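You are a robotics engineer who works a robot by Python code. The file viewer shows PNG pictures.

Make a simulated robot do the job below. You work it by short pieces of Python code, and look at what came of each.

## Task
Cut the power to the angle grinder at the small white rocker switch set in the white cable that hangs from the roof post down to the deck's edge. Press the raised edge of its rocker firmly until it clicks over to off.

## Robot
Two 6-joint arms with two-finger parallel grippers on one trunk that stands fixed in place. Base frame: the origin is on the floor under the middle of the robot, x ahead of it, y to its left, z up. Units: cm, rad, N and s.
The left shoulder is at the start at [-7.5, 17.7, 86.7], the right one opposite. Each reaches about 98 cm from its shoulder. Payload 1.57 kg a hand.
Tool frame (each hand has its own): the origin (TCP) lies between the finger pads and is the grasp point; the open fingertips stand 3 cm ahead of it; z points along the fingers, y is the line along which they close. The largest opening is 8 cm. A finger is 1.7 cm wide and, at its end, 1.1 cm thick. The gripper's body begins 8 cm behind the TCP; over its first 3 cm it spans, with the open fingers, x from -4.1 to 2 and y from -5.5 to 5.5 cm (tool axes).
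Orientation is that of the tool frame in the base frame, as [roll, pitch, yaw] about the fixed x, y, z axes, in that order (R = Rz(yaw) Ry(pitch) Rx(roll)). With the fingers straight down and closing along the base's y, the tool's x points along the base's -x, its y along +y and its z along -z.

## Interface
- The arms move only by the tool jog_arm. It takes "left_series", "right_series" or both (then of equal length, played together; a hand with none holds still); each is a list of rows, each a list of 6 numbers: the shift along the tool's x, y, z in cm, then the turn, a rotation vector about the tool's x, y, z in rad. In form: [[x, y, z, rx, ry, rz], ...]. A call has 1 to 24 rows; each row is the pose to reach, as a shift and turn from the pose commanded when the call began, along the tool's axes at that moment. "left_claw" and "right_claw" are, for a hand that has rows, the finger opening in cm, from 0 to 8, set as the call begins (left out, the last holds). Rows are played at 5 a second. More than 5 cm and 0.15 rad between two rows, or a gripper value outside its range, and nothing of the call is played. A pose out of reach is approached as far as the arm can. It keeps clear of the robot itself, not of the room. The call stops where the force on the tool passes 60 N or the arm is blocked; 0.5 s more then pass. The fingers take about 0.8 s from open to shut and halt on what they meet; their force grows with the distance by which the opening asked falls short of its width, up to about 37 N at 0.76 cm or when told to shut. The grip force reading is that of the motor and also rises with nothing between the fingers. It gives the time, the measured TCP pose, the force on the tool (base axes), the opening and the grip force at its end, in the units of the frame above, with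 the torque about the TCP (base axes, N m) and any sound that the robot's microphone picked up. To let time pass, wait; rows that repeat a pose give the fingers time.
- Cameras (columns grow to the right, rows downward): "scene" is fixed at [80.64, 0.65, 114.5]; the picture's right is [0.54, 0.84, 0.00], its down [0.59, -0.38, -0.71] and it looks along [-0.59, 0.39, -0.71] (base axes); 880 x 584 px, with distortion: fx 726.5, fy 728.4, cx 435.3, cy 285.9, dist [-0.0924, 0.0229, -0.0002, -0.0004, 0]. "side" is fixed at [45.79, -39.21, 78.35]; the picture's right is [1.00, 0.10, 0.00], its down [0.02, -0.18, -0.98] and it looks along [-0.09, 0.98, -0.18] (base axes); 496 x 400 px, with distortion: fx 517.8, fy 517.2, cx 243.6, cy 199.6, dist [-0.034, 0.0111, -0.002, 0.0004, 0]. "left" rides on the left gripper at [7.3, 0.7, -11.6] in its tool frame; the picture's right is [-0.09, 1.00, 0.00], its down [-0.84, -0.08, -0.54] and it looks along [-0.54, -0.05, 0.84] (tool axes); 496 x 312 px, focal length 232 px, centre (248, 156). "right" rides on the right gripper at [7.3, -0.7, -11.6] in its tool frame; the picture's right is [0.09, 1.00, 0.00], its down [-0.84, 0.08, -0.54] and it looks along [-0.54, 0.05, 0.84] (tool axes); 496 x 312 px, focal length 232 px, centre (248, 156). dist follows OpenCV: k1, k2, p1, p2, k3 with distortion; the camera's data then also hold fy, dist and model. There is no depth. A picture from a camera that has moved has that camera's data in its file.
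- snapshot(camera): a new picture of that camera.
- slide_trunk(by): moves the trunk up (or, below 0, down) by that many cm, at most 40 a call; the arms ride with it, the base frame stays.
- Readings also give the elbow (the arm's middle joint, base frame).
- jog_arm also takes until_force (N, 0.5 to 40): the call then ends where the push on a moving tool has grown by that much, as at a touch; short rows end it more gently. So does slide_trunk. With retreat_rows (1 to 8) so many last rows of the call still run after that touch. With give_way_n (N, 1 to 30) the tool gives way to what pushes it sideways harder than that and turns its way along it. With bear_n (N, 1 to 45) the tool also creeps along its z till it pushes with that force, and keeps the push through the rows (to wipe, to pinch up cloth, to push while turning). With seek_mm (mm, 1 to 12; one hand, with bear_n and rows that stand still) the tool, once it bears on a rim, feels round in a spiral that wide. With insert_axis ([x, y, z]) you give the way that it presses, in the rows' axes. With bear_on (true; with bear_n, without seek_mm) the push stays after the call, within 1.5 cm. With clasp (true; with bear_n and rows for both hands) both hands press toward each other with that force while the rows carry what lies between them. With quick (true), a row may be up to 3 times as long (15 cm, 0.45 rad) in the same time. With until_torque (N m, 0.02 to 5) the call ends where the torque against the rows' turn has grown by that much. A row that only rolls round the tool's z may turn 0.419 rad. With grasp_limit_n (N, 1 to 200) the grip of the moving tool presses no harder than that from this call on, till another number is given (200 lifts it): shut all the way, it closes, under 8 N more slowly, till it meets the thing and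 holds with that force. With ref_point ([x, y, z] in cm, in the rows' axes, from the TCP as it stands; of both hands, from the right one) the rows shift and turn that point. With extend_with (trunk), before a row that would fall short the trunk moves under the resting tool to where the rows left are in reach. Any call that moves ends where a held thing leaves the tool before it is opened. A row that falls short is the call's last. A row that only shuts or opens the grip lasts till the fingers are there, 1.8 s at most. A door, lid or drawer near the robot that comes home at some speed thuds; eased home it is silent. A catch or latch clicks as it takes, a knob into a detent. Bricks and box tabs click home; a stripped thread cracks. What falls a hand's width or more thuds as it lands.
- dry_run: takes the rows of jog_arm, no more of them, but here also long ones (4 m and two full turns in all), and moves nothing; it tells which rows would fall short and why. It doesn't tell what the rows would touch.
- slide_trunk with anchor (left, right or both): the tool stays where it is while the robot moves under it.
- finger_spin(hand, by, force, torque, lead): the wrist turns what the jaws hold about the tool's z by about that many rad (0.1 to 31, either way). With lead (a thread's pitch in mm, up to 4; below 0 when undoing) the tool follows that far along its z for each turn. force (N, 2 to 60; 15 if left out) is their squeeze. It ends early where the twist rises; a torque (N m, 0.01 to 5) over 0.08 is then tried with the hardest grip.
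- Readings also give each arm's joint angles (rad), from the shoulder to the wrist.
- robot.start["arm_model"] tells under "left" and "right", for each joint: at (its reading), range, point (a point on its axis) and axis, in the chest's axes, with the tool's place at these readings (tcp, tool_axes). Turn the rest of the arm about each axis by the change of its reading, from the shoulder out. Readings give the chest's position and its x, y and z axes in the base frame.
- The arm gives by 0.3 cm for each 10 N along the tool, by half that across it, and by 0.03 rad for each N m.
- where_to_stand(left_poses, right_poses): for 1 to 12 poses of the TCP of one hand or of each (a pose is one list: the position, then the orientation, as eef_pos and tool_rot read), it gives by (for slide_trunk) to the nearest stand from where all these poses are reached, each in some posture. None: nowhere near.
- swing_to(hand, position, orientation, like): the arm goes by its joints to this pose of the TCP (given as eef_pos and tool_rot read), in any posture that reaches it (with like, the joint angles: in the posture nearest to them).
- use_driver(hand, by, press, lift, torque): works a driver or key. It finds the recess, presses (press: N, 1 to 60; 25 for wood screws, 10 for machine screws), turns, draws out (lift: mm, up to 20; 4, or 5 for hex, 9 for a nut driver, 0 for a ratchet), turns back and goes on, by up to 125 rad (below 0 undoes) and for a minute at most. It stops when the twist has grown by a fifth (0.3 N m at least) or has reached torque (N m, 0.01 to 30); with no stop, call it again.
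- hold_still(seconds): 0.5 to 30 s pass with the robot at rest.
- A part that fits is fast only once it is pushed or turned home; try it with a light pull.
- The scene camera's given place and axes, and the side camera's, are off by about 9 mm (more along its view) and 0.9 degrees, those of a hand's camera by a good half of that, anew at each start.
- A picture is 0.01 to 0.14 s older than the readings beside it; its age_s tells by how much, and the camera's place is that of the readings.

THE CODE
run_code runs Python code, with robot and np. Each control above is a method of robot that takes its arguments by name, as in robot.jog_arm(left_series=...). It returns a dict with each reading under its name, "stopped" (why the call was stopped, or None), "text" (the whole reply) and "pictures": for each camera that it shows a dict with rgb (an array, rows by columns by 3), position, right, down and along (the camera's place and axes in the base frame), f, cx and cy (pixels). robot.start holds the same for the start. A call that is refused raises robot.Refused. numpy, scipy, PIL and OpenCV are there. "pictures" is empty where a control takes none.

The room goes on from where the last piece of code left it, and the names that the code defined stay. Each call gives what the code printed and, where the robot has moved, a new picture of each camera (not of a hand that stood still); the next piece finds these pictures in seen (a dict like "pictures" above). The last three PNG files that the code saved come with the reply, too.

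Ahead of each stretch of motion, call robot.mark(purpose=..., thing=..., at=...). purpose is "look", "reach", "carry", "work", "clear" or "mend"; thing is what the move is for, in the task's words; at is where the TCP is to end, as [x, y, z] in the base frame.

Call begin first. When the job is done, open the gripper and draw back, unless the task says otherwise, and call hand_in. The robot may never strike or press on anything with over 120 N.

Request:
begin()

```text
The code runs in /workdir/runs/start0.
t: 0.0
left_eef_pos: [27.61, 39.62, 67.7]
left_tool_rot: [-3.141, 0.0, -3.14]
left_ft_force: [-0.6, -0.2, 0.1]
left_moment: [-0.02, 0.03, 0.01]
left_grip_width: 8.0
left_gripper_force: 0.0
left_joint angles: [0.576, 0.26, 0.0, 2.396, 0.11, 1.403, -0.585]
left_elbow: [6.43, 22.57, 117.36]
right_eef_pos: [45.79, 6.93, 77.27]
right_tool_rot: [3.14, 0.0, 3.14]
right_ft_force: [0.5, 0.4, -1.1]
right_moment: [-0.01, 0.05, 0.01]
right_grip_width: 8.0
right_gripper_force: 0.1
right_joint angles: [-0.463, 0.447, 0.0, 1.827, -0.091, 1.391, 0.469]
right_elbow: [11.46, -11.1, 114.34]
trunk travel left (down, up): [-14.8, 18.0]
chest position: [-10.4, 0.03, 87.36]
chest axes: [[0.9801, 0.0, -0.1986], [0.0, 1.0, 0.0], [0.1986, 0.0, 0.9801]]
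at 0 s; pictures: scene, right, left, side
```

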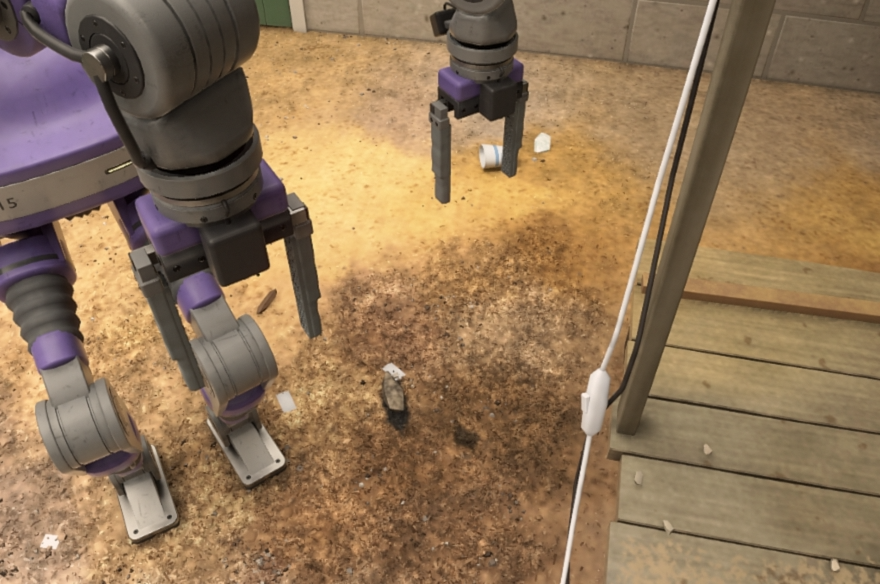

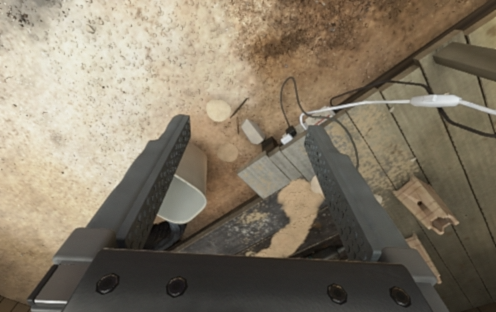

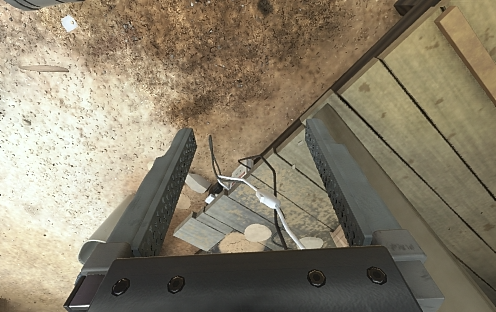

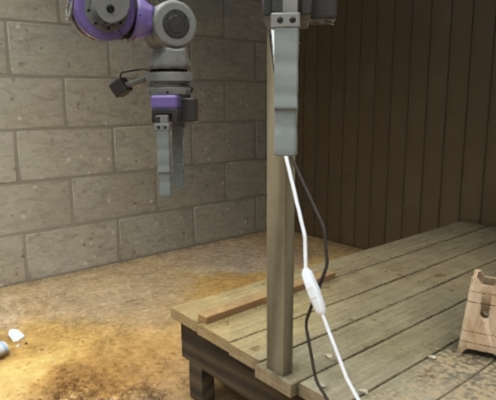

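```python
import numpy as np, cv2
from PIL import Image
print(robot.start.keys())
P=robot.start['pictures']
for k,v in P.items():
    print(k,{a:(b if a!='rgb' else b.shape) for a,b in v.items()})
def crop(p,box,s,name):
    im=Image.fromarray(p['rgb']).crop(box)
    im=im.resize((im.width*s,im.height*s),Image.BICUBIC); im.save(name)
crop(P['scene'],(555,350,645,455),9,'a.png')
crop(P['side'],(285,255,345,330),12,'b.png')
crop(P['right'],(395,75,480,125),11,'c.png')
print(robot.start['arm_model'])
```

```text
dict_keys(['stopped', 'text', 't', 'left_eef_pos', 'left_tool_rot', 'left_ft_force', 'left_moment', 'left_grip_width', 'left_gripper_force', 'left_joint angles', 'left_elbow', 'right_eef_pos', 'right_tool_rot', 'right_ft_force', 'right_moment', 'right_grip_width', 'right_gripper_force', 'right_joint angles', 'right_elbow', 'trunk travel left (down, up)', 'chest position', 'chest axes', 'pictures', 'arm_model'])
scene {'position': array([ 80.64,   0.65, 114.5 ]), 'right': array([0.544 , 0.8391, 0.    ]), 'down': array([ 0.592 , -0.3838, -0.7087]), 'along': array([-0.5946,  0.3855, -0.7055]), 'f': 726.5, 'cx': 435.3, 'cy': 285.9, 'fy': 728.4, 'dist': array([-0.0924,  0.0229, -0.0002, -0.0004,  0.    ]), 'model': 'radial', 'age_s': 0.104, 'rgb': (584, 880, 3)}
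right {'position': array([38.44,  6.48, 89.  ]), 'right': array([-9.330e-02,  9.956e-01,  1.000e-04]), 'down': array([0.8362, 0.0784, 0.5429]), 'along': array([ 0.5406,  0.0507, -0.8398]), 'f': 232.4, 'cx': 248.0, 'cy': 156.0, 'age_s': 0.11, 'rgb': (312, 496, 3)}
left {'position': array([20.38, 40.23, 79.16]), 'right': array([0.0918, 0.9958, 0.0017]), 'down': array([ 0.836 , -0.0779,  0.5433]), 'along': array([ 0.5411, -0.0484, -0.8396]), 'f': 232.4, 'cx': 248.0, 'cy': 156.0, 'age_s': 0.12, 'rgb': (312, 496, 3)}
side {'position': array([ 45.79, -39.21,  78.35]), 'right': array([0.9954, 0.0955, 0.    ]), 'down': array([ 0.0173, -0.1804, -0.9834]), 'along': array([-0.0939,  0.979 , -0.1812]), 'f': 517.8, 'cx': 243.6, 'cy': 199.6, 'fy': 517.2, 'dist': array([-0.034 ,  0.0111, -0.002 ,  0.0004,  0.    ]), 'model': 'radial', 'age_s': 0.097, 'rgb': (400, 496, 3)}
{'left': {'at': [0.57648, 0.26005, 0.0, 2.39634, 0.11013, 1.40359, -0.58556], 'range': [[-2.25147, 2.25147], [-0.90757, 1.46608], [0.0, 0.0], [0.48869, 2.9147], [-2.86234, 2.86234], [-2.00713, 2.00713], [-3.00197, 3.00197]], 'point': [[3.0, 17.66, -16.19], [3.0, 17.66, 0.0], [5.22, 19.1, 9.95], [10.4, 22.47, 33.17], [28.41, 34.18, 9.89], [36.79, 39.63, 9.89], [38.08, 39.63, 3.51]], 'axis': [[0.0, 0.0, 1.0], [0.0, 0.0, 0.0], [0.0, 0.0, 0.0], [0.0, 0.0, 0.0], [-0.8384, -0.5451, 0.0], [-0.5418, 0.8333, -0.11], [-0.1986, 0.0002, 0.9801]], 'slides': [False, False, False, False, False, False, False], 'tcp': [41.16, 39.62, -11.68], 'tool_axes': [[-0.9801, -0.0003, -0.1986], [-0.0003, 1.0, -0.0003], [0.1986, -0.0002, -0.9801]]}, 'right': {'at': [-0.46164, 0.44715, 0.0, 1.82771, -0.08988, 1.39138, 0.46967], 'range': [[-2.25147, 2.25147], [-0.90757, 1.46608], [0.0, 0.0], [0.48869, 2.9147], [-2.86234, 2.86234], [-2.00713, 2.00713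], [-3.00197, 3.00197]], 'point': [[3.0, -17.66, -16.19], [3.0, -17.66, 0.0], [6.99, -15.67, 9.28], [16.29, -11.04, 30.94], [43.72, 2.6, 22.9], [52.67, 7.06, 22.9], [53.97, 7.06, 16.53]], 'axis': [[0.0, 0.0, -1.0], [0.0, 0.0, 0.0], [0.0, 0.0, 0.0], [0.0, 0.0, 0.0], [0.8953, 0.4455, 0.0], [-0.4437, 0.8917, -0.0898], [0.1991, 0.0003, -0.98]], 'slides': [False, False, False, False, False, False, False], 'tcp': [57.05, 7.07, 1.34], 'tool_axes': [[-0.98, -0.0001, -0.1991], [-0.0001, 1.0, 0.0003], [0.1991, 0.0003, -0.98]]}}
at 0 s; pictures: a.png, b.png, c.png
```

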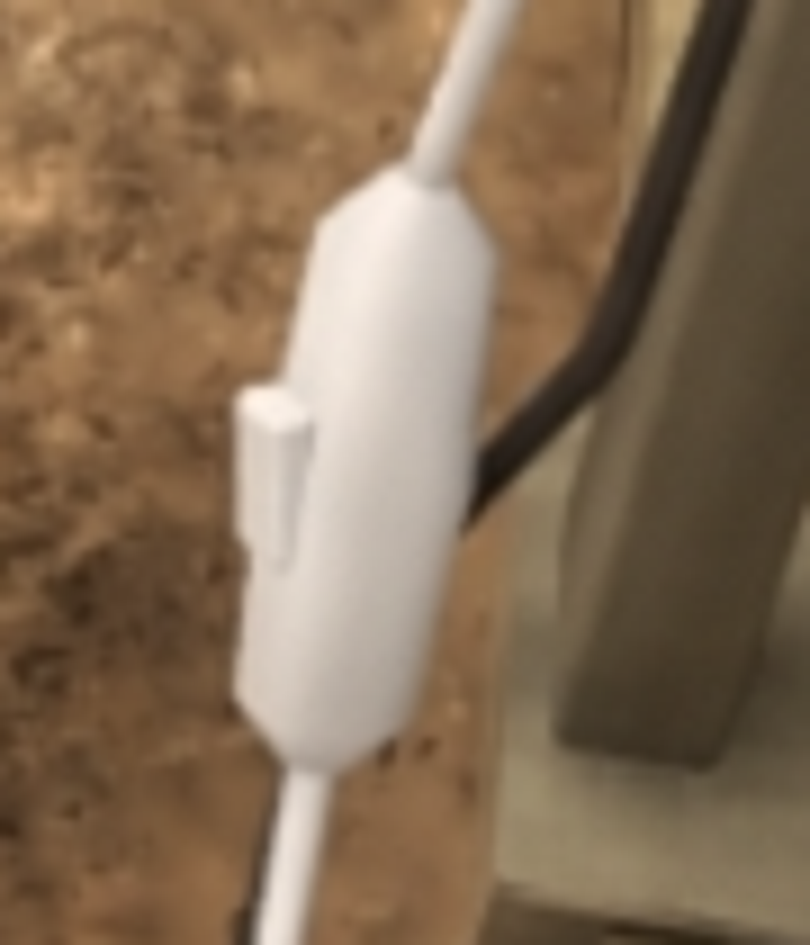

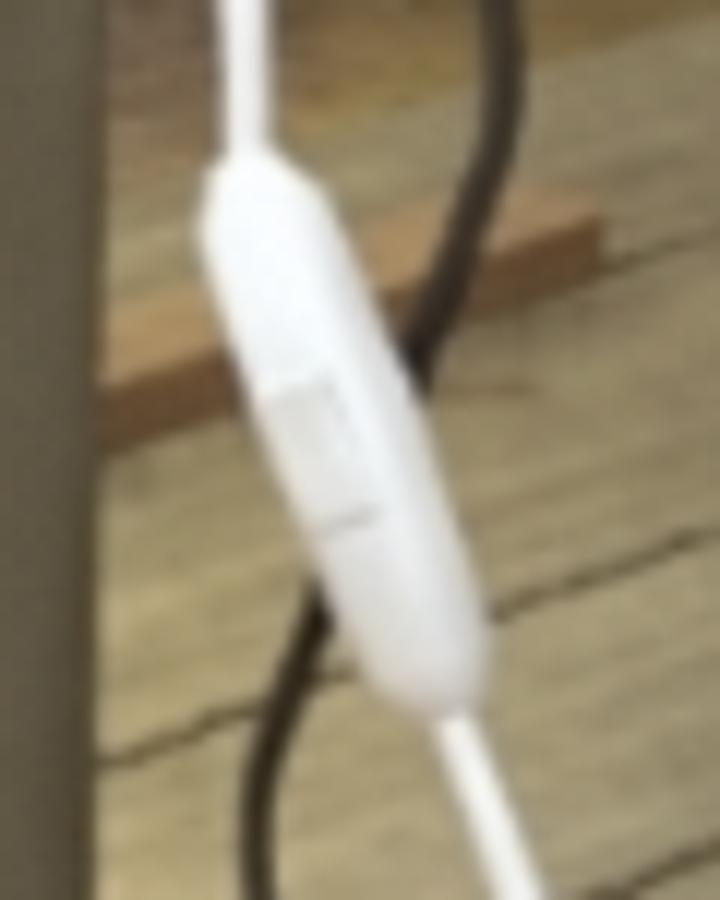

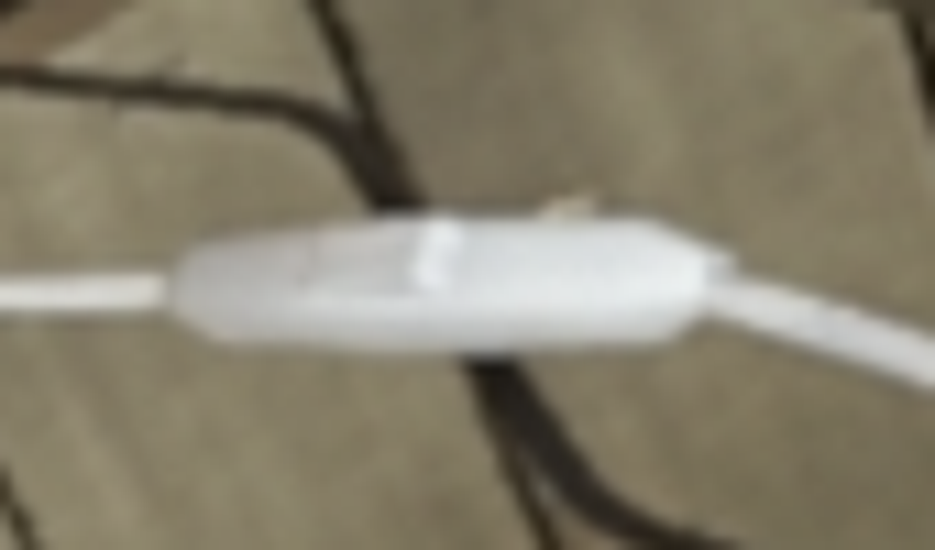

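```python
from scipy.spatial.transform import Rotation as Rot
from scipy.optimize import least_squares
np.set_printoptions(precision=3,suppress=True)
def KD(p):
    K=np.array([[p['f'],0,p['cx']],[0,p.get('fy',p['f']),p['cy']],[0,0,1.]])
    return K,np.array(p.get('dist',np.zeros(5)),float)
def Rc(p): return np.array([p['right'],p['down'],p['along']],float)
def ray(p,uv):
    K,D=KD(p)
    x=cv2.undistortPoints(np.array([[uv]],float),K,D)[0,0]
    d=Rc(p).T@np.array([x[0],x[1],1]); return np.array(p['position'],float),d/np.linalg.norm(d)
def proj(p,X):
    K,D=KD(p); X=np.atleast_2d(X)
    c=(X-p['position'])@Rc(p).T
    return cv2.projectPoints(c,np.zeros(3),np.zeros(3),K,D)[0][:,0]
def tri(obs):
    A=np.zeros((3,3));b=np.zeros(3)
    rs=[ray(p,uv) for p,uv in obs]
    for o,d in rs:
        M=np.eye(3)-np.outer(d,d);A+=M;b+=M@o
    X=np.linalg.solve(A,b)
    return X,[round(float(np.linalg.norm(np.cross(X-o,d))),2) for o,d in rs]
def uv(box,s,x,y): return (box[0]+x/s-0.5,box[1]+y/s-0.5)
bs=(555,350);bd=(285,255);br=(395,75)
top=[(P['scene'],uv(bs,9,428,178)),(P['side'],uv(bd,12,247,150)),(P['right'],uv(br,11,715,282))]
bot=[(P['scene'],uv(bs,9,308,768)),(P['side'],uv(bd,12,450,715)),(P['right'],uv(br,11,168,290))]
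rk=[(P['scene'],uv(bs,9,257,412)),(P['side'],uv(bd,12,295,385)),(P['right'],uv(br,11,420,255))]
rb=[(P['scene'],uv(bs,9,262,555)),(P['side'],uv(bd,12,347,522)),(P['right'],uv(br,11,305,268))]
for n,o in [('top',top),('bot',bot),('rk',rk),('rb',rb)]:
    print(n,tri(o),tri(o[:2]),tri(o[1:]),tri(o[::2]))
T=tri(top)[0];B=tri(bot)[0]
print(np.linalg.norm(T-B),(T-B)/np.linalg.norm(T-B))
print(proj(P['left'],np.array([T,B])))
crop(P['left'],(235,175,305,235),13,'a.png')
crop(P['side'],(220,100,400,400),4,'b.png')
crop(P['right'],(260,20,496,200),4,'c.png')
```

```text
top (array([48.341, 43.206, 51.619]), [0.34, 0.42, 0.42]) (array([48.323, 43.538, 51.667]), [0.3, 0.3]) (array([48.04 , 41.868, 52.389]), [0.01, 0.01]) (array([48.411, 43.602, 50.922]), [0.23, 0.23])
bot (array([51.167, 40.123, 44.79 ]), [0.36, 0.4, 0.43]) (array([51.137, 40.529, 44.751]), [0.28, 0.28]) (array([50.833, 38.974, 45.584]), [0.03, 0.03]) (array([51.278, 40.431, 44.108]), [0.28, 0.28])
rk (array([48.91 , 40.409, 49.356]), [0.3, 0.3, 0.41]) (array([48.866, 40.781, 49.344]), [0.18, 0.18]) (array([48.681, 39.346, 49.98 ]), [0.02, 0.02]) (array([48.973, 40.66 , 48.855]), [0.28, 0.28])
rb (array([49.717, 40.115, 47.561]), [0.32, 0.36, 0.41]) (array([49.636, 40.542, 47.489]), [0.22, 0.22]) (array([49.457, 39.032, 48.237]), [0.08, 0.08]) (array([49.834, 40.327, 47.099]), [0.29, 0.29])
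8.007422248674136 [-0.353  0.385  0.853]
[[281.443 205.888]
 [261.585 192.111]]
at 0 s; pictures: a.png, b.png, c.png
```

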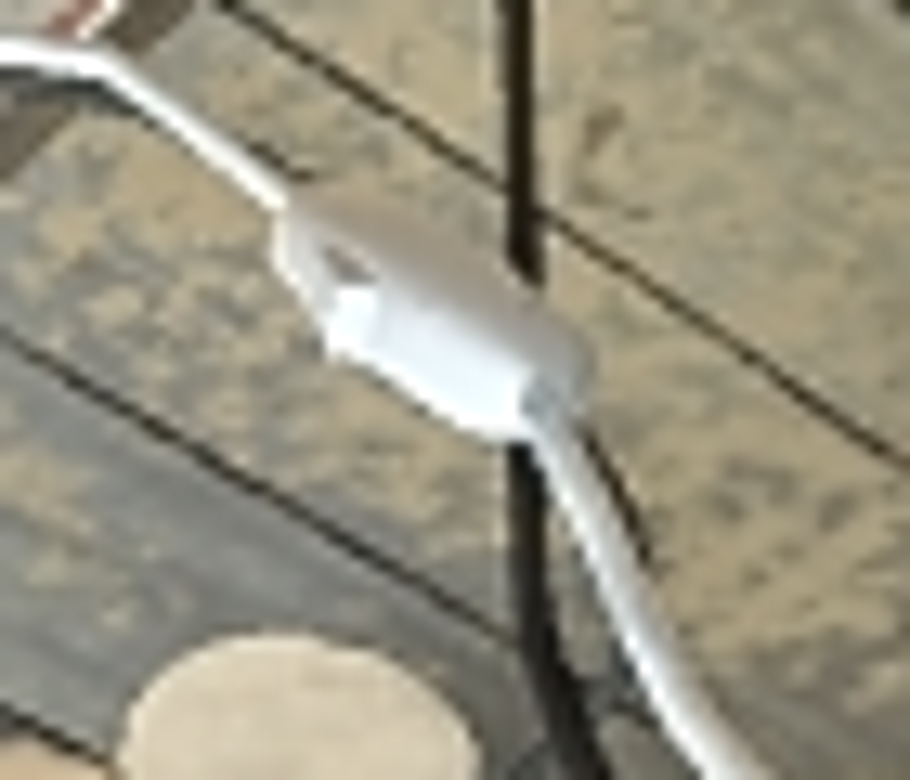

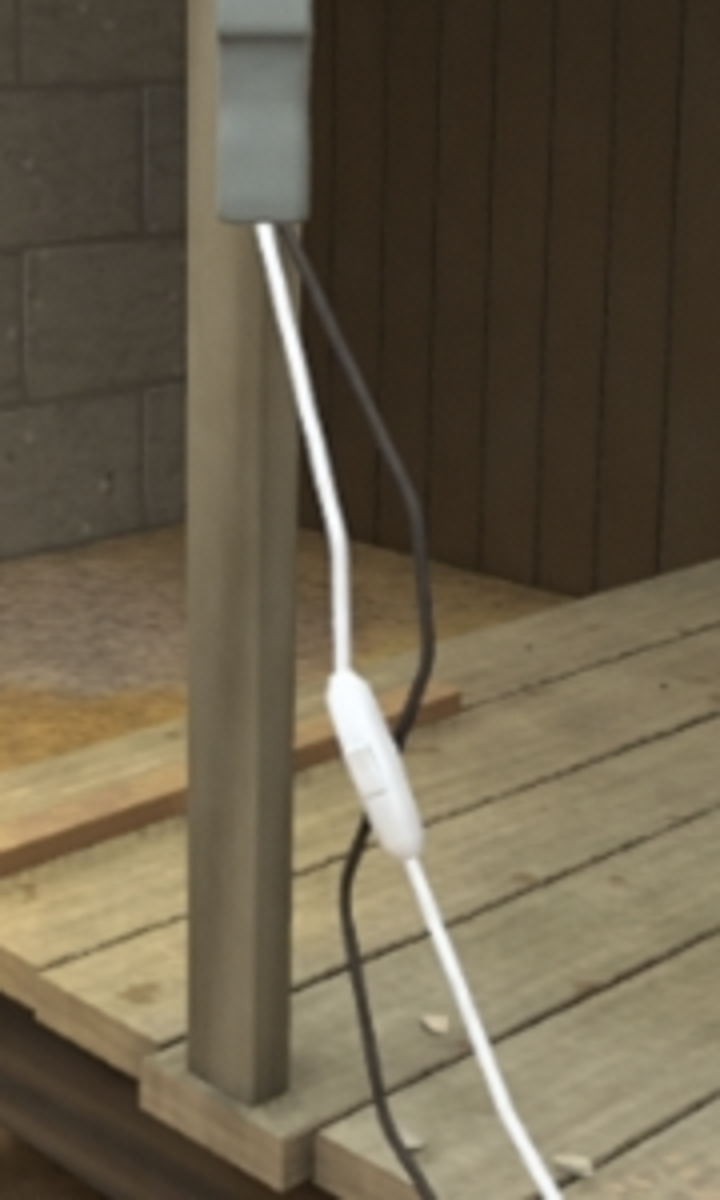

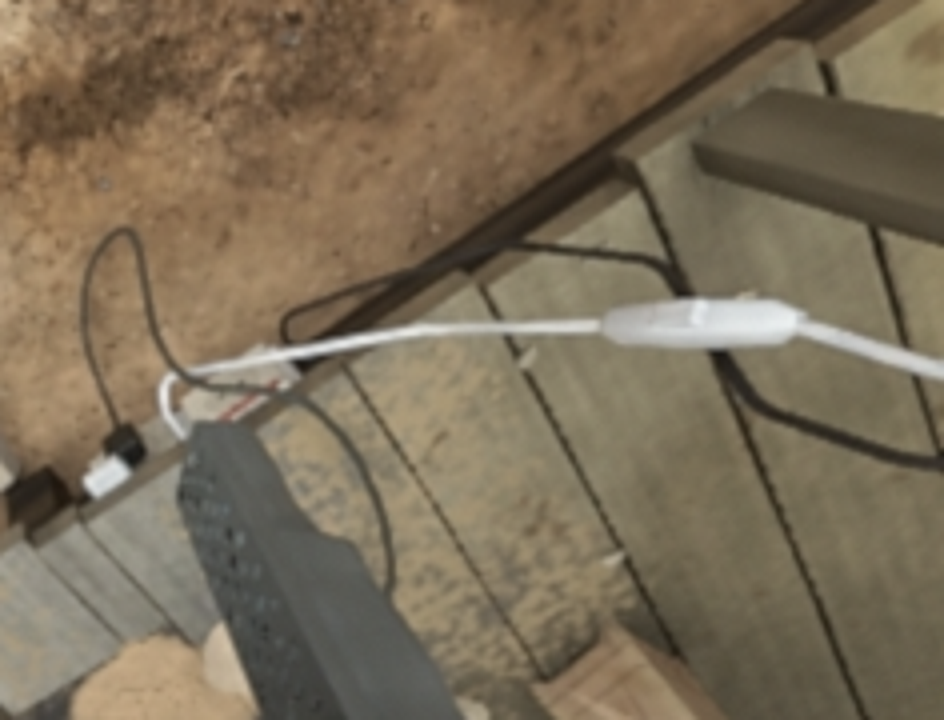

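```python
from PIL import ImageDraw
def pose(r,h): return np.array(r[h+'_eef_pos'],float),Rot.from_euler('xyz',r[h+'_tool_rot']).as_matrix()
def tips(r,h):
    p,R=pose(r,h); w=r[h+'_grip_width']/2
    L=[]
    for sy in (-1,1):
        for x,y in [(-.85,w),(.85,w),(.85,w+1.1),(-.85,w+1.1)]:
            L.append(p+R@np.array([x,sy*y,3]))
    return np.array(L)
def cropm(p,box,s,pts=None,polys=None):
    im=Image.fromarray(p['rgb']).crop(box)
    im=im.resize((im.width*s,im.height*s),Image.BICUBIC)
    d=ImageDraw.Draw(im)
    f=lambda X:[((u+.5-box[0])*s,(v+.5-box[1])*s) for u,v in proj(p,np.array(X))]
    if pts is not None:
        for i,(x,y) in enumerate(f(pts)):
            d.ellipse((x-2,y-2,x+2,y+2),fill='red'); d.text((x+3,y+3),str(i),fill='red')
    for pl in polys or []:
        q=f(pl); d.line(q+q[:1],fill='lime')
    return im
def hcat(ims,name):
    W=sum(i.width for i in ims);H=max(i.height for i in ims)
    o=Image.new('RGB',(W,H));x=0
    for i in ims:o.paste(i,(x,0));x+=i.width
    o.save(name)
S=robot.start
tl,tr=tips(S,'left'),tips(S,'right')
hcat([cropm(P['scene'],(425,155,525,215),8,tl),cropm(P['scene'],(290,295,335,355),8,tr)],'a.png')
hcat([cropm(P['side'],(145,160,195,210),10,tl),cropm(P['side'],(260,120,310,170),10,tr)],'b.png')
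hcat([cropm(P['right'],(155,100,215,160),9,tr),cropm(P['right'],(285,105,345,165),9,tr)],'c.png')
```

```text
at 0 s; pictures: a.png, b.png, c.png
```

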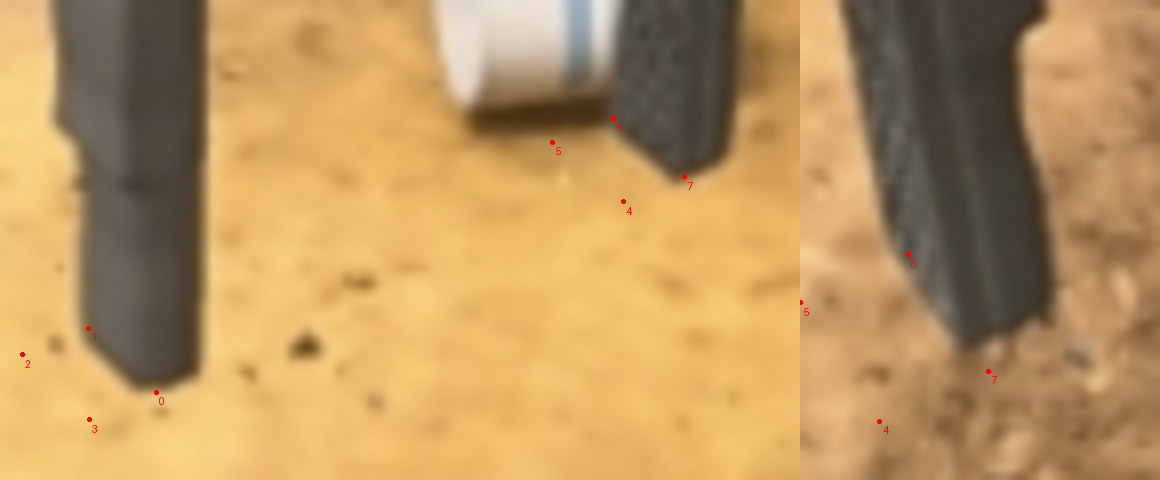

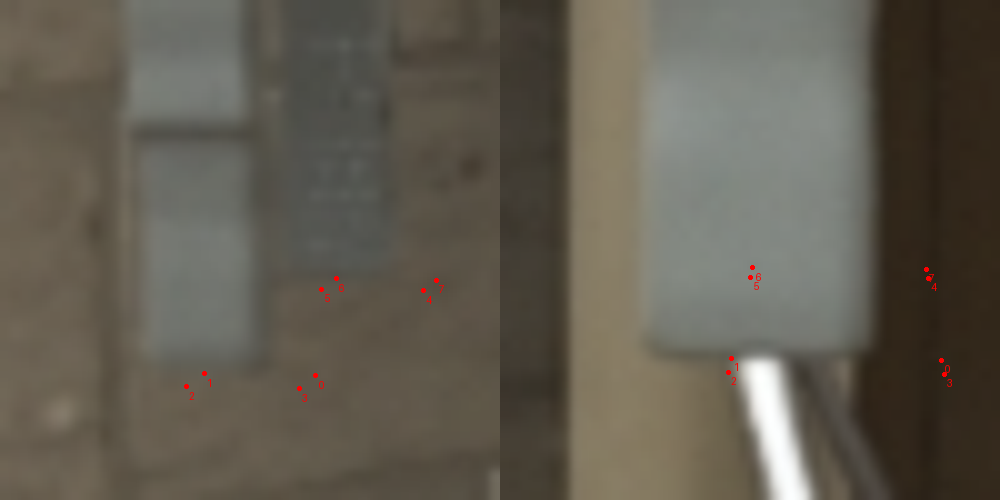

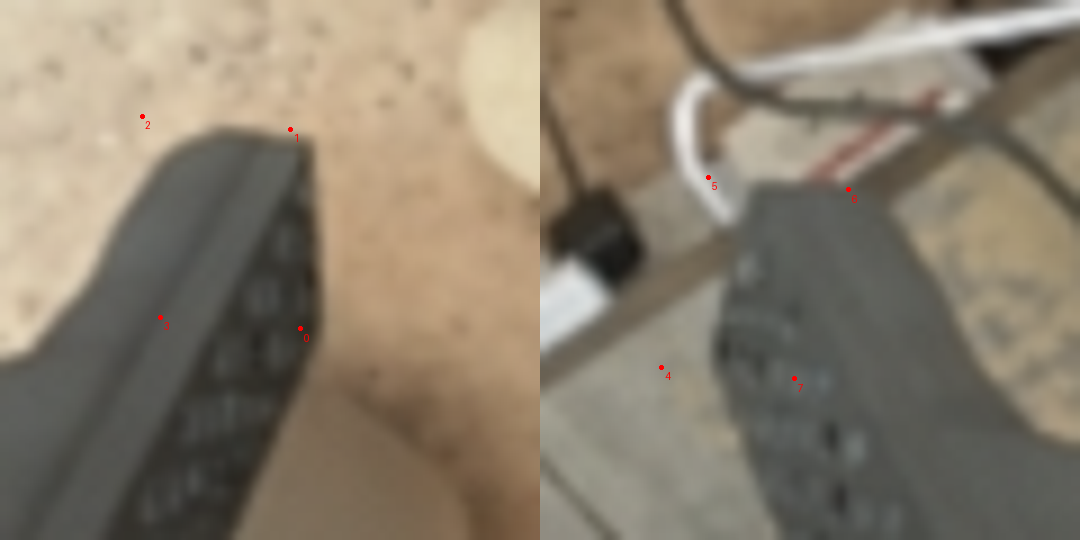

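```python
def adj(p,x):
    q=dict(p); R=Rc(p)
    q['position']=np.array(p['position'])+R.T@x[:3]
    R2=Rot.from_rotvec(x[3:6]).as_matrix()@R
    q['right'],q['down'],q['along']=R2
    return q
bl=(235,175)
known=[('scene',P['scene'],uv((425,155),8,680,183),tl[4]),('scene',P['scene'],uv((425,155),8,610,125),tl[5]),('scene',P['scene'],uv((425,155),8,200,372),tl[0]),
('scene',P['scene'],uv((290,295),8,165,352),tr[4]),('scene',P['scene'],uv((290,295),8,88,238),tr[5]),
('side',P['side'],uv((145,160),10,205,363),tl[:4].mean(0)),('side',P['side'],uv((145,160),10,335,268),tl[4:].mean(0)),
('side',P['side'],uv((260,120),10,148,352),tr[2]),('side',P['side'],uv((260,120),10,368,355),tr[3]),
('right',P['right'],uv((155,100),9,313,138),tr[1]),('right',P['right'],uv((155,100),9,322,340),tr[0]),('right',P['right'],uv((285,105),9,212,184),tr[5]),('right',P['right'],uv((285,105),9,172,360),tr[4])]
nm=['scene','side','right']
feats={n:[(c,p,u) for c,(p,u) in zip(nm,o)] for n,o in [('top',top),('bot',bot),('rk',rk),('rb',rb)]}
feats['top'].append(('left',P['left'],uv(bl,13,545,398)))
feats['bot'].append(('left',P['left'],uv(bl,13,295,210)))
feats['rk'].append(('left',P['left'],uv(bl,13,331,318)))
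cams=['scene','side','right','left']
def ba(known,feats):
    names=list(feats)
    X0=np.concatenate([tri([(p,u) for c,p,u in feats[n]])[0] for n in names])
    def res(v):
        C={c:v[6*i:6*i+6] for i,c in enumerate(cams)};r=[]
        for c in cams:
            k=1 if c in('scene','side') else .55
            r+=list(C[c]/(k*np.array([.45,.45,.7,.009,.009,.009])))
        for c,p,u,X in known: r+=list((proj(adj(p,C[c]),X)[0]-u)/1.0)
        for j,n in enumerate(names):
            for c,p,u in feats[n]: r+=list((proj(adj(p,C[c]),v[24+3*j:27+3*j])[0]-u)/.7)
        return np.array(r)
    s=least_squares(res,np.r_[np.zeros(24),X0])
    return {c:s.x[6*i:6*i+6] for i,c in enumerate(cams)},{n:s.x[24+3*j:27+3*j] for j,n in enumerate(names)},s
C,F,s=ba(known,feats)
print(C,F,s.fun.round(1))
A={c:adj(P[c],C[c]) for c in cams}
a=F['top']-F['bot'];print(np.linalg.norm(a));a/=np.linalg.norm(a);mid=(F['top']+F['bot'])/2
for n in('rk','rb'):
    d=F[n]-mid;pp=d-a*(d@a);print(n,d@a,np.linalg.norm(pp),pp/np.linalg.norm(pp))
print('a',a)
print('post base',tri([(A['scene'],uv(bs,9,715,768)),(A['side'],uv((220,100),4,290,1092))]))
print('post base2',tri([(A['scene'],uv(bs,9,555,745)),(A['side'],uv((220,100),4,255,1105)),(A['right'],uv((260,20),4,695,145))]))
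print('black kink',tri([(A['scene'],uv(bs,9,605,360)),(A['side'],uv((220,100),4,428,660)),(A['right'],uv((260,20),4,755,405))]))
print('black kink2',tri([(A['side'],uv((220,100),4,346,890)),(A['right'],uv((260,20),4,662,265))]))
```

```text
{'scene': array([-0.319,  0.676, -0.811, -0.003,  0.006,  0.002]), 'side': array([ 0.42 , -0.129, -0.221,  0.007, -0.003, -0.01 ]), 'right': array([-0.289, -0.092,  0.273,  0.002, -0.001, -0.007]), 'left': array([ 0.064,  0.177, -0.067,  0.003, -0.002,  0.   ])} {'top': array([48.663, 42.538, 51.51 ]), 'bot': array([51.447, 39.491, 44.619]), 'rk': array([49.193, 39.796, 49.229]), 'rb': array([50.   , 39.475, 47.439])} [-0.7  1.5 -1.2 -0.3  0.7  0.2  0.9 -0.3 -0.3  0.7 -0.4 -1.1 -1.2 -0.4
  0.7  0.4 -0.2 -1.3  0.3  0.7 -0.2  0.7 -0.3  0.  -0.5 -0.2 -0.6 -0.3
  1.7 -0.5 -0.1  0.5 -0.3  0.3  0.3 -0.   0.2 -0.4  0.4  0.  -0.1 -0.3
  0.2 -0.4  0.3 -0.3 -0.1 -0.8 -1.1  1.1 -0.2 -0.3 -0.2  0.5  0.1  0.7
  0.1 -0.1 -0.5 -0.4  0.3  0.6 -0.1  0.1  0.7  0.6  0.4  0.5 -0.8 -0.2
  0.3  0.1 -0.6 -0.1 -0.   0.3  0.1 -0.3  0.2 -0.4]
8.03337544782444
rk 0.8357527880632322 1.6983212746375627 [-0.337 -0.904  0.263]
rb -1.1014325106416536 1.2459347107985113 [-0.351 -0.901  0.257]
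a [-0.347  0.379  0.858]
post base (array([46.768, 56.312, 24.768]), [0.05, 0.05])
post base2 (array([45.088, 54.385, 25.13 ]), [0.14, 0.07, 0.21])
black kink (array([52.15 , 42.118, 52.109]), [0.11, 0.09, 0.07])
black kink2 (array([49.019, 43.473, 41.479]), [0.01, 0.01])
at 0 s; pictures: none, as the robot has not moved
```

```python
n=np.array([-.345,-.902,.26]);n-=a*(n@a);n/=np.linalg.norm(n)
phi=np.radians(8)
z=-n*np.cos(phi)-a*np.sin(phi); y=a*np.cos(phi)-n*np.sin(phi); x=np.cross(y,z)
Rg=np.c_[x,y,z];print(Rg)
aim=F['rk']+0.2*y
pre=aim-z*(3+5)
def rows_to(p0,R0,p1,R1,N):
    d=R0.T@(p1-p0);rv=Rot.from_matrix(R0.T@R1).as_rotvec()
    t=np.arange(1,N+1)/N;s=t*t*(3-2*t)
    return [list(map(float,np.r_[d*k,rv*k])) for k in s]
p0,R0=pose(S,'right')
rows=rows_to(p0,R0,pre,Rg,14)
dd=np.diff(np.vstack([np.zeros(6),rows]),axis=0);print(pre,np.linalg.norm(dd[:,:3],axis=1).max(),np.linalg.norm(dd[:,3:],axis=1).max())
print(robot.dry_run(right_series=rows+rows_to(p0,R0,aim-z*1,Rg,1))['text'])
```

```text
[[-0.872 -0.295  0.39 ]
 [ 0.206  0.501  0.841]
 [-0.443  0.813 -0.376]]
[46.017 33.172 52.402] 3.8472938159222223 0.12611942218542302
every row is in reach
at 0 s; pictures: scene, side
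```

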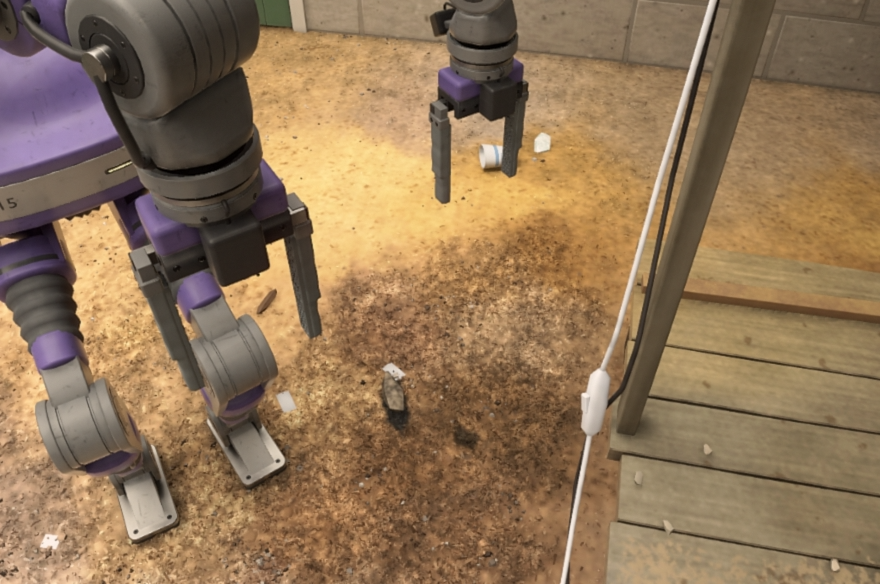

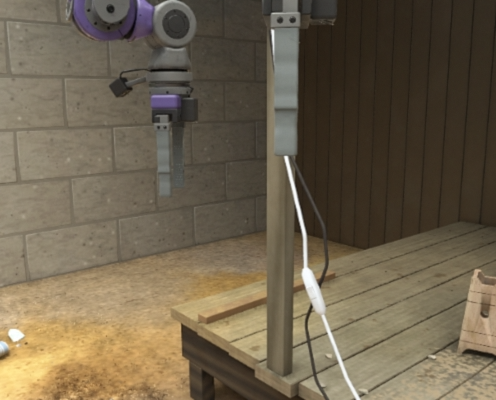

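```python
pre=aim-z*(3+4)
robot.mark(purpose='reach',thing='raised edge of the white rocker switch',at=list(map(float,pre)))
r1=robot.jog_arm(right_series=rows_to(p0,R0,pre,Rg,14),right_claw=0)
print(r1['text']);print(pre,Rot.from_matrix(Rg).as_euler('xyz'))
```

```text
t: 3.2
left_eef_pos: [27.62, 39.63, 67.7]
left_tool_rot: [-3.141, 0.0, -3.14]
left_ft_force: [0.0, -0.2, -0.3]
left_moment: [-0.01, -0.03, -0.05]
left_grip_width: 8.0
left_gripper_force: 0.0
left_joint angles: [0.576, 0.26, 0.0, 2.396, 0.11, 1.403, -0.585]
left_elbow: [6.43, 22.57, 117.36]
right_eef_pos: [46.42, 34.0, 52.01]
right_tool_rot: [2.005, 0.463, 2.909]
right_ft_force: [-0.1, -0.4, 1.0]
right_moment: [0.02, 0.01, 0.0]
right_grip_width: 0.01
right_gripper_force: 27.1
right_joint angles: [-0.592, 1.276, 0.0, 2.581, 0.986, 0.557, -0.182]
right_elbow: [21.4, 0.64, 90.98]
right joints allow a turn about the tool's z of: [3.142, -2.793]
trunk travel left (down, up): [-14.8, 18.0]
chest position: [-10.39, 0.03, 87.36]
chest axes: [[0.9801, 0.0, -0.1987], [0.0, 1.0, 0.0], [0.1987, 0.0, 0.9801]]
[46.406 34.013 52.026] [2.004 0.459 2.91 ]
at 3 s; pictures: scene, right, side
```

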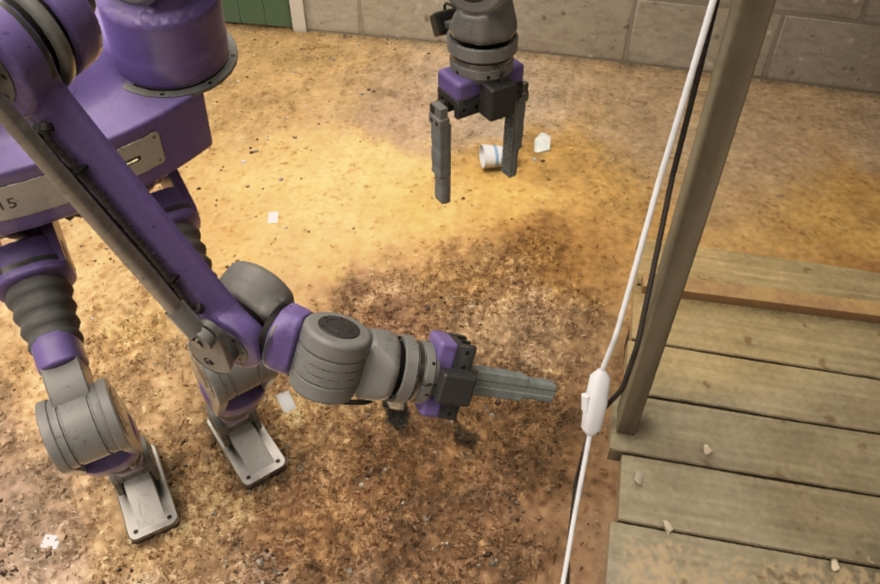

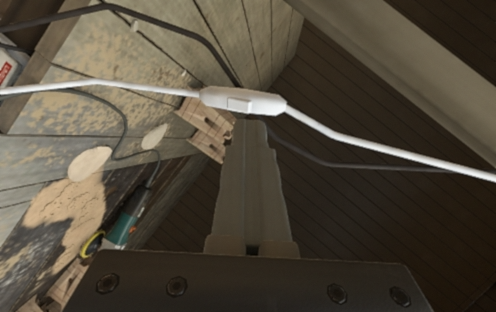

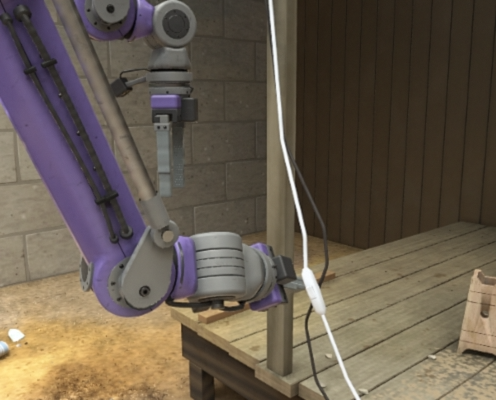

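```python
Q=dict(seen)
A1={c:adj(Q[c],C[c]) for c in Q}
t1=tips(r1,'right')
pts=np.vstack([t1,[F[k] for k in('top','bot','rk','rb')]])
cropm(A1['right'],(190,70,300,140),10,pts).save('a.png')
cropm(A1['scene'],(520,360,620,440),10,pts).save('b.png')
cropm(A1['side'],(275,255,345,325),12,pts).save('c.png')
```

```text
at 3 s; pictures: a.png, b.png, c.png
```

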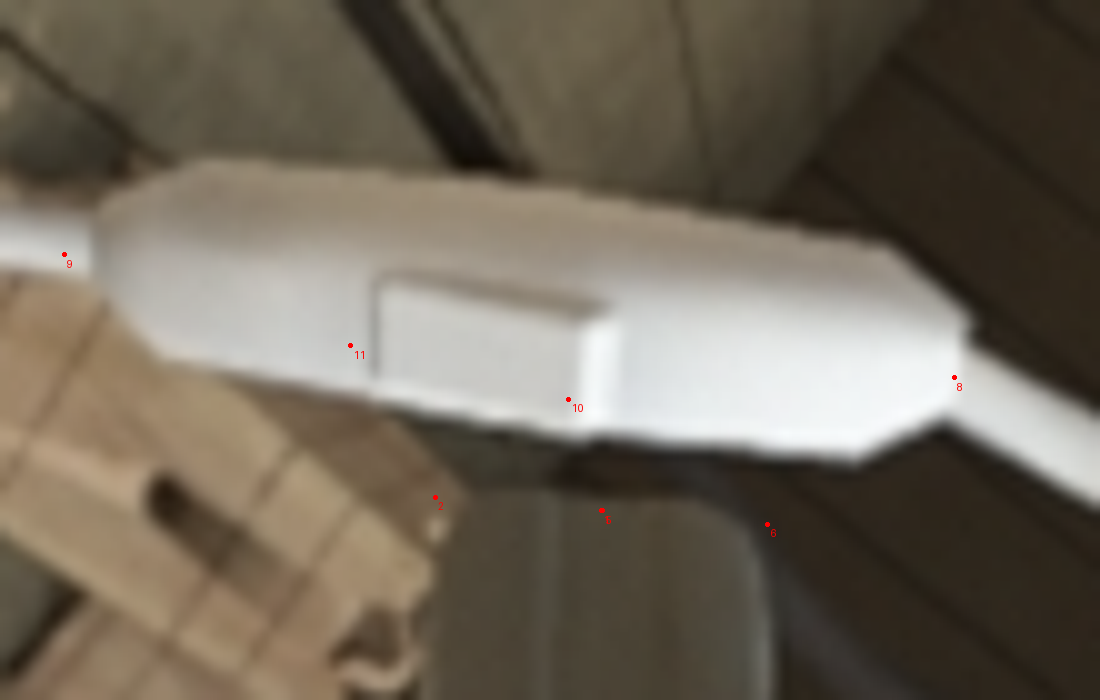

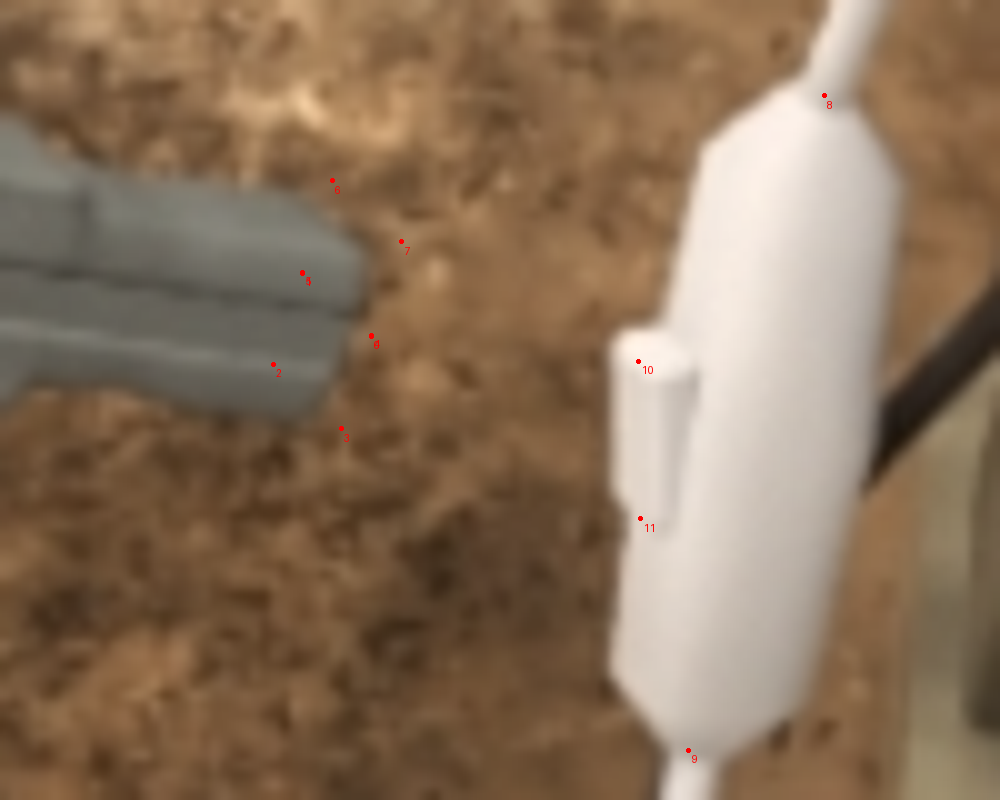

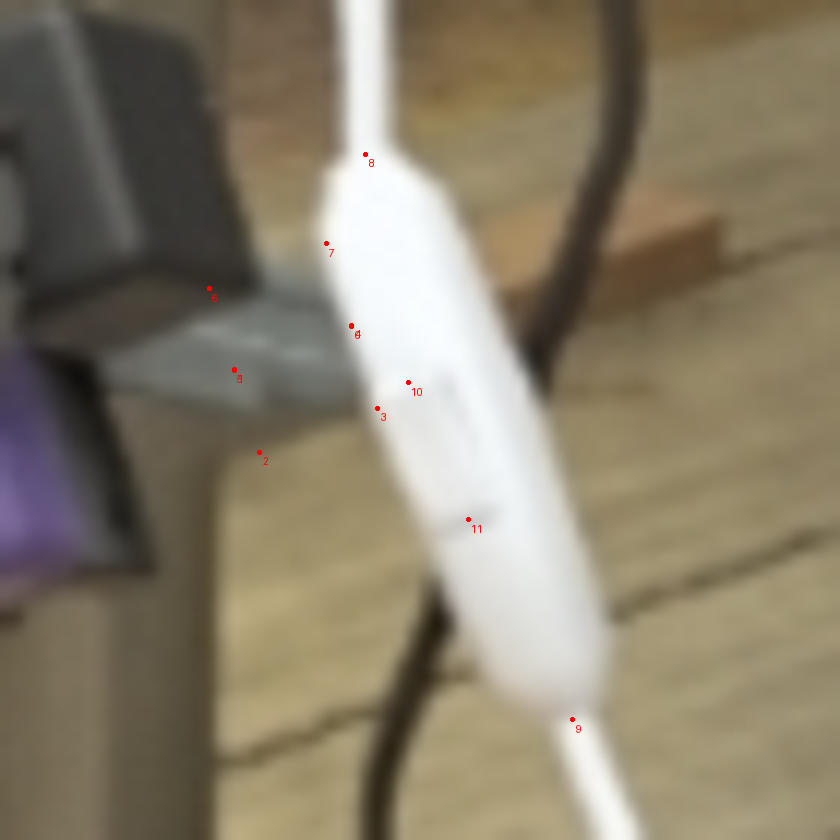

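```python
b1=(190,70)
f2={k:list(v) for k,v in feats.items()}
f2['rk'].append(('right',Q['right'],uv(b1,10,582,378)))
f2['rb'].append(('right',Q['right'],uv(b1,10,380,340)))
f2['top'].append(('right',Q['right'],uv(b1,10,958,372)))
f2['bot'].append(('right',Q['right'],uv(b1,10,92,248)))
k2=known+[('scene',Q['scene'],uv((520,360),10,357,316),t1[4])]*2+[('right',Q['right'],uv(b1,10,603,496),t1[5])]
C2,F2,s2=ba(k2,f2);print(s2.fun.round(1))
p1,R1=pose(r1,'right')
for k in F2: print(k,F2[k],R1.T@(F2[k]-p1),R1.T@(F[k]-p1))
A2={c:adj(Q[c],C2[c]) for c in Q}
for nme,u1,u2 in [('near top corner',(645,382),(579,432)),('far top corner',(612,345),(586,322))]:
    X,e=tri([(A2['scene'],uv((520,360),10,*u1)),(A2['right'],uv(b1,10,*u2))]);print(nme,R1.T@(X-p1),e)
```

```text
[-0.9  1.  -1.4  0.   0.5  0.8  1.  -0.2 -0.3  0.6 -0.4 -0.8 -1.4 -0.3
  0.4  0.7 -0.6 -1.4  0.7  0.7 -0.2  0.8 -0.8  0.1 -0.7 -0.  -0.7 -0.1
  1.6 -0.6 -0.2  0.2 -0.3 -0.   0.1 -0.   0.1 -0.3  0.4  0.  -0.1 -0.2
  1.1 -0.8  1.2 -0.8 -0.2 -1.2 -1.1  0.5 -0.1  1.9 -0.1  1.9  0.4  1.1
 -0.2 -0.4  0.   0.6 -0.2  0.9 -0.1  0.1  0.3 -0.2 -0.3 -1.2  0.4  0.4
  0.3  0.3  0.9  0.8 -1.   0.1  0.6  0.1 -0.9  0.1  0.5 -0.1 -0.3 -0.4
 -0.3  0.5  0.1 -0.7  0.2 -0.7  0.6 -0.1 -1.2  0.1]
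top [48.723 42.714 51.517] [0.012 3.296 8.403] [0.031 3.22  8.234]
bot [51.523 39.721 44.634] [ 0.031 -4.628  9.579] [ 0.057 -4.733  9.362]
rk [49.229 40.035 49.174] [ 0.065 -0.103  7.235] [ 0.023 -0.168  7.   ]
rb [50.061 39.683 47.494] [ 0.019 -1.891  7.898] [ 0.054 -2.022  7.719]
near top corner [-0.354 -0.145  7.102] [0.08, 0.08]
far top corner [ 0.588 -0.14   7.183] [0.05, 0.05]
at 3 s; pictures: none, as the robot has not moved
```

```python
zs=[.5,1,1.5,2,2.5,3,3.4,3.7,3.95,4.15,4.3,4.45,4.6,4.75,4.9,5.05,5.2,5.35]
rows=[[.06*min(1,k/3),.08*min(1,k/3),k,0,0,0] for k in zs]
robot.mark(purpose='work',thing='raised edge of the white rocker switch',at=list(map(float,p1+R1@np.array([.06,.08,4.6]))))
r2=robot.jog_arm(right_series=rows,until_force=12)
print(r2['text']);p2,R2=pose(r2,'right');print(R1.T@(p2-p1),R1.T@np.array(r2['right_ft_force']))
q=r2['pictures']
if 'right' in q: cropm(q['right'],(180,85,310,165),8).save('a.png')
if 'scene' in q: cropm(q['scene'],(520,360,620,440),10).save('b.png')
```

```text
t: 6.8
left_eef_pos: [27.61, 39.62, 67.71]
left_tool_rot: [-3.141, 0.0, -3.14]
left_ft_force: [0.5, -0.1, 0.4]
left_moment: [0.01, 0.0, -0.02]
left_grip_width: 8.0
left_gripper_force: 0.0
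left_joint angles: [0.576, 0.26, 0.0, 2.396, 0.11, 1.403, -0.585]
left_elbow: [6.43, 22.57, 117.36]
right_eef_pos: [47.97, 37.71, 50.46]
right_tool_rot: [2.008, 0.463, 2.911]
right_ft_force: [-1.2, -1.3, -0.3]
right_moment: [-0.03, 0.0, 0.0]
right_grip_width: 0.01
right_gripper_force: 27.4
right_joint angles: [-0.623, 1.374, 0.0, 2.471, 0.953, 0.531, -0.143]
right_elbow: [20.48, 1.79, 87.94]
right joints allow a turn about the tool's z of: [3.142, -2.793]
trunk travel left (down, up): [-14.8, 18.0]
chest position: [-10.4, 0.03, 87.36]
chest axes: [[0.9801, 0.0, -0.1986], [0.0, 1.0, 0.0], [0.1986, 0.0, 0.9801]]
heard: click
stopped in row 15 (right hand): the force on the tool changed by as much as was asked; the commanded pose now lies on the row's line, as far along as the tool got
[0.108 0.146 4.305] [ 0.911 -0.54  -1.449]
at 7 s; pictures: scene, right, side
```

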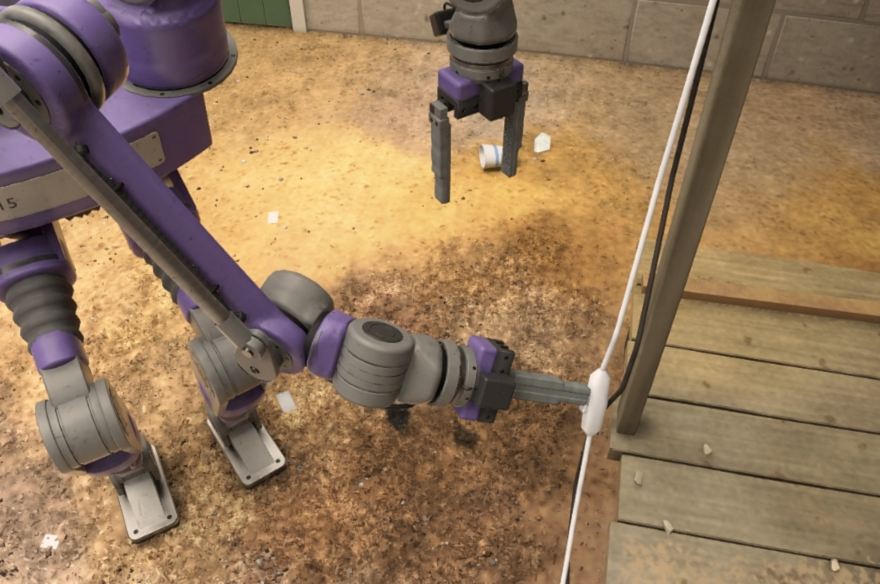

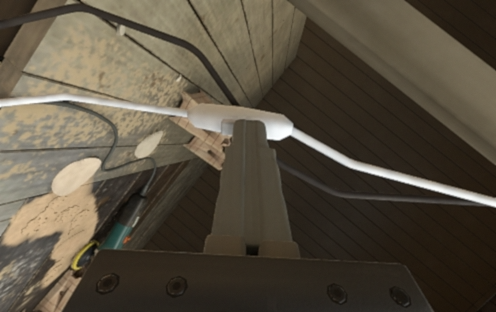

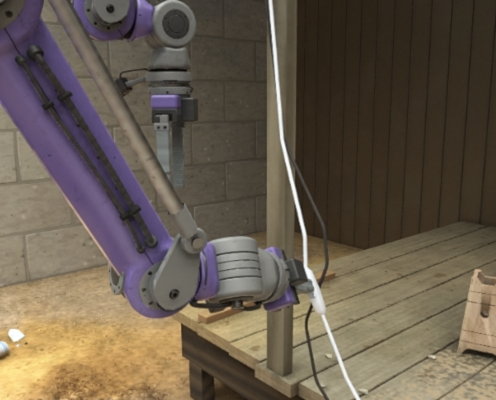

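```python
Q2=dict(seen)
cropm(Q2['right'],(180,85,310,165),8).save('a.png')
hcat([cropm(Q['scene'],(565,360,620,440),10),cropm(Q2['scene'],(565,360,620,440),10)],'b.png')
```

```text
at 7 s; pictures: a.png, b.png
```

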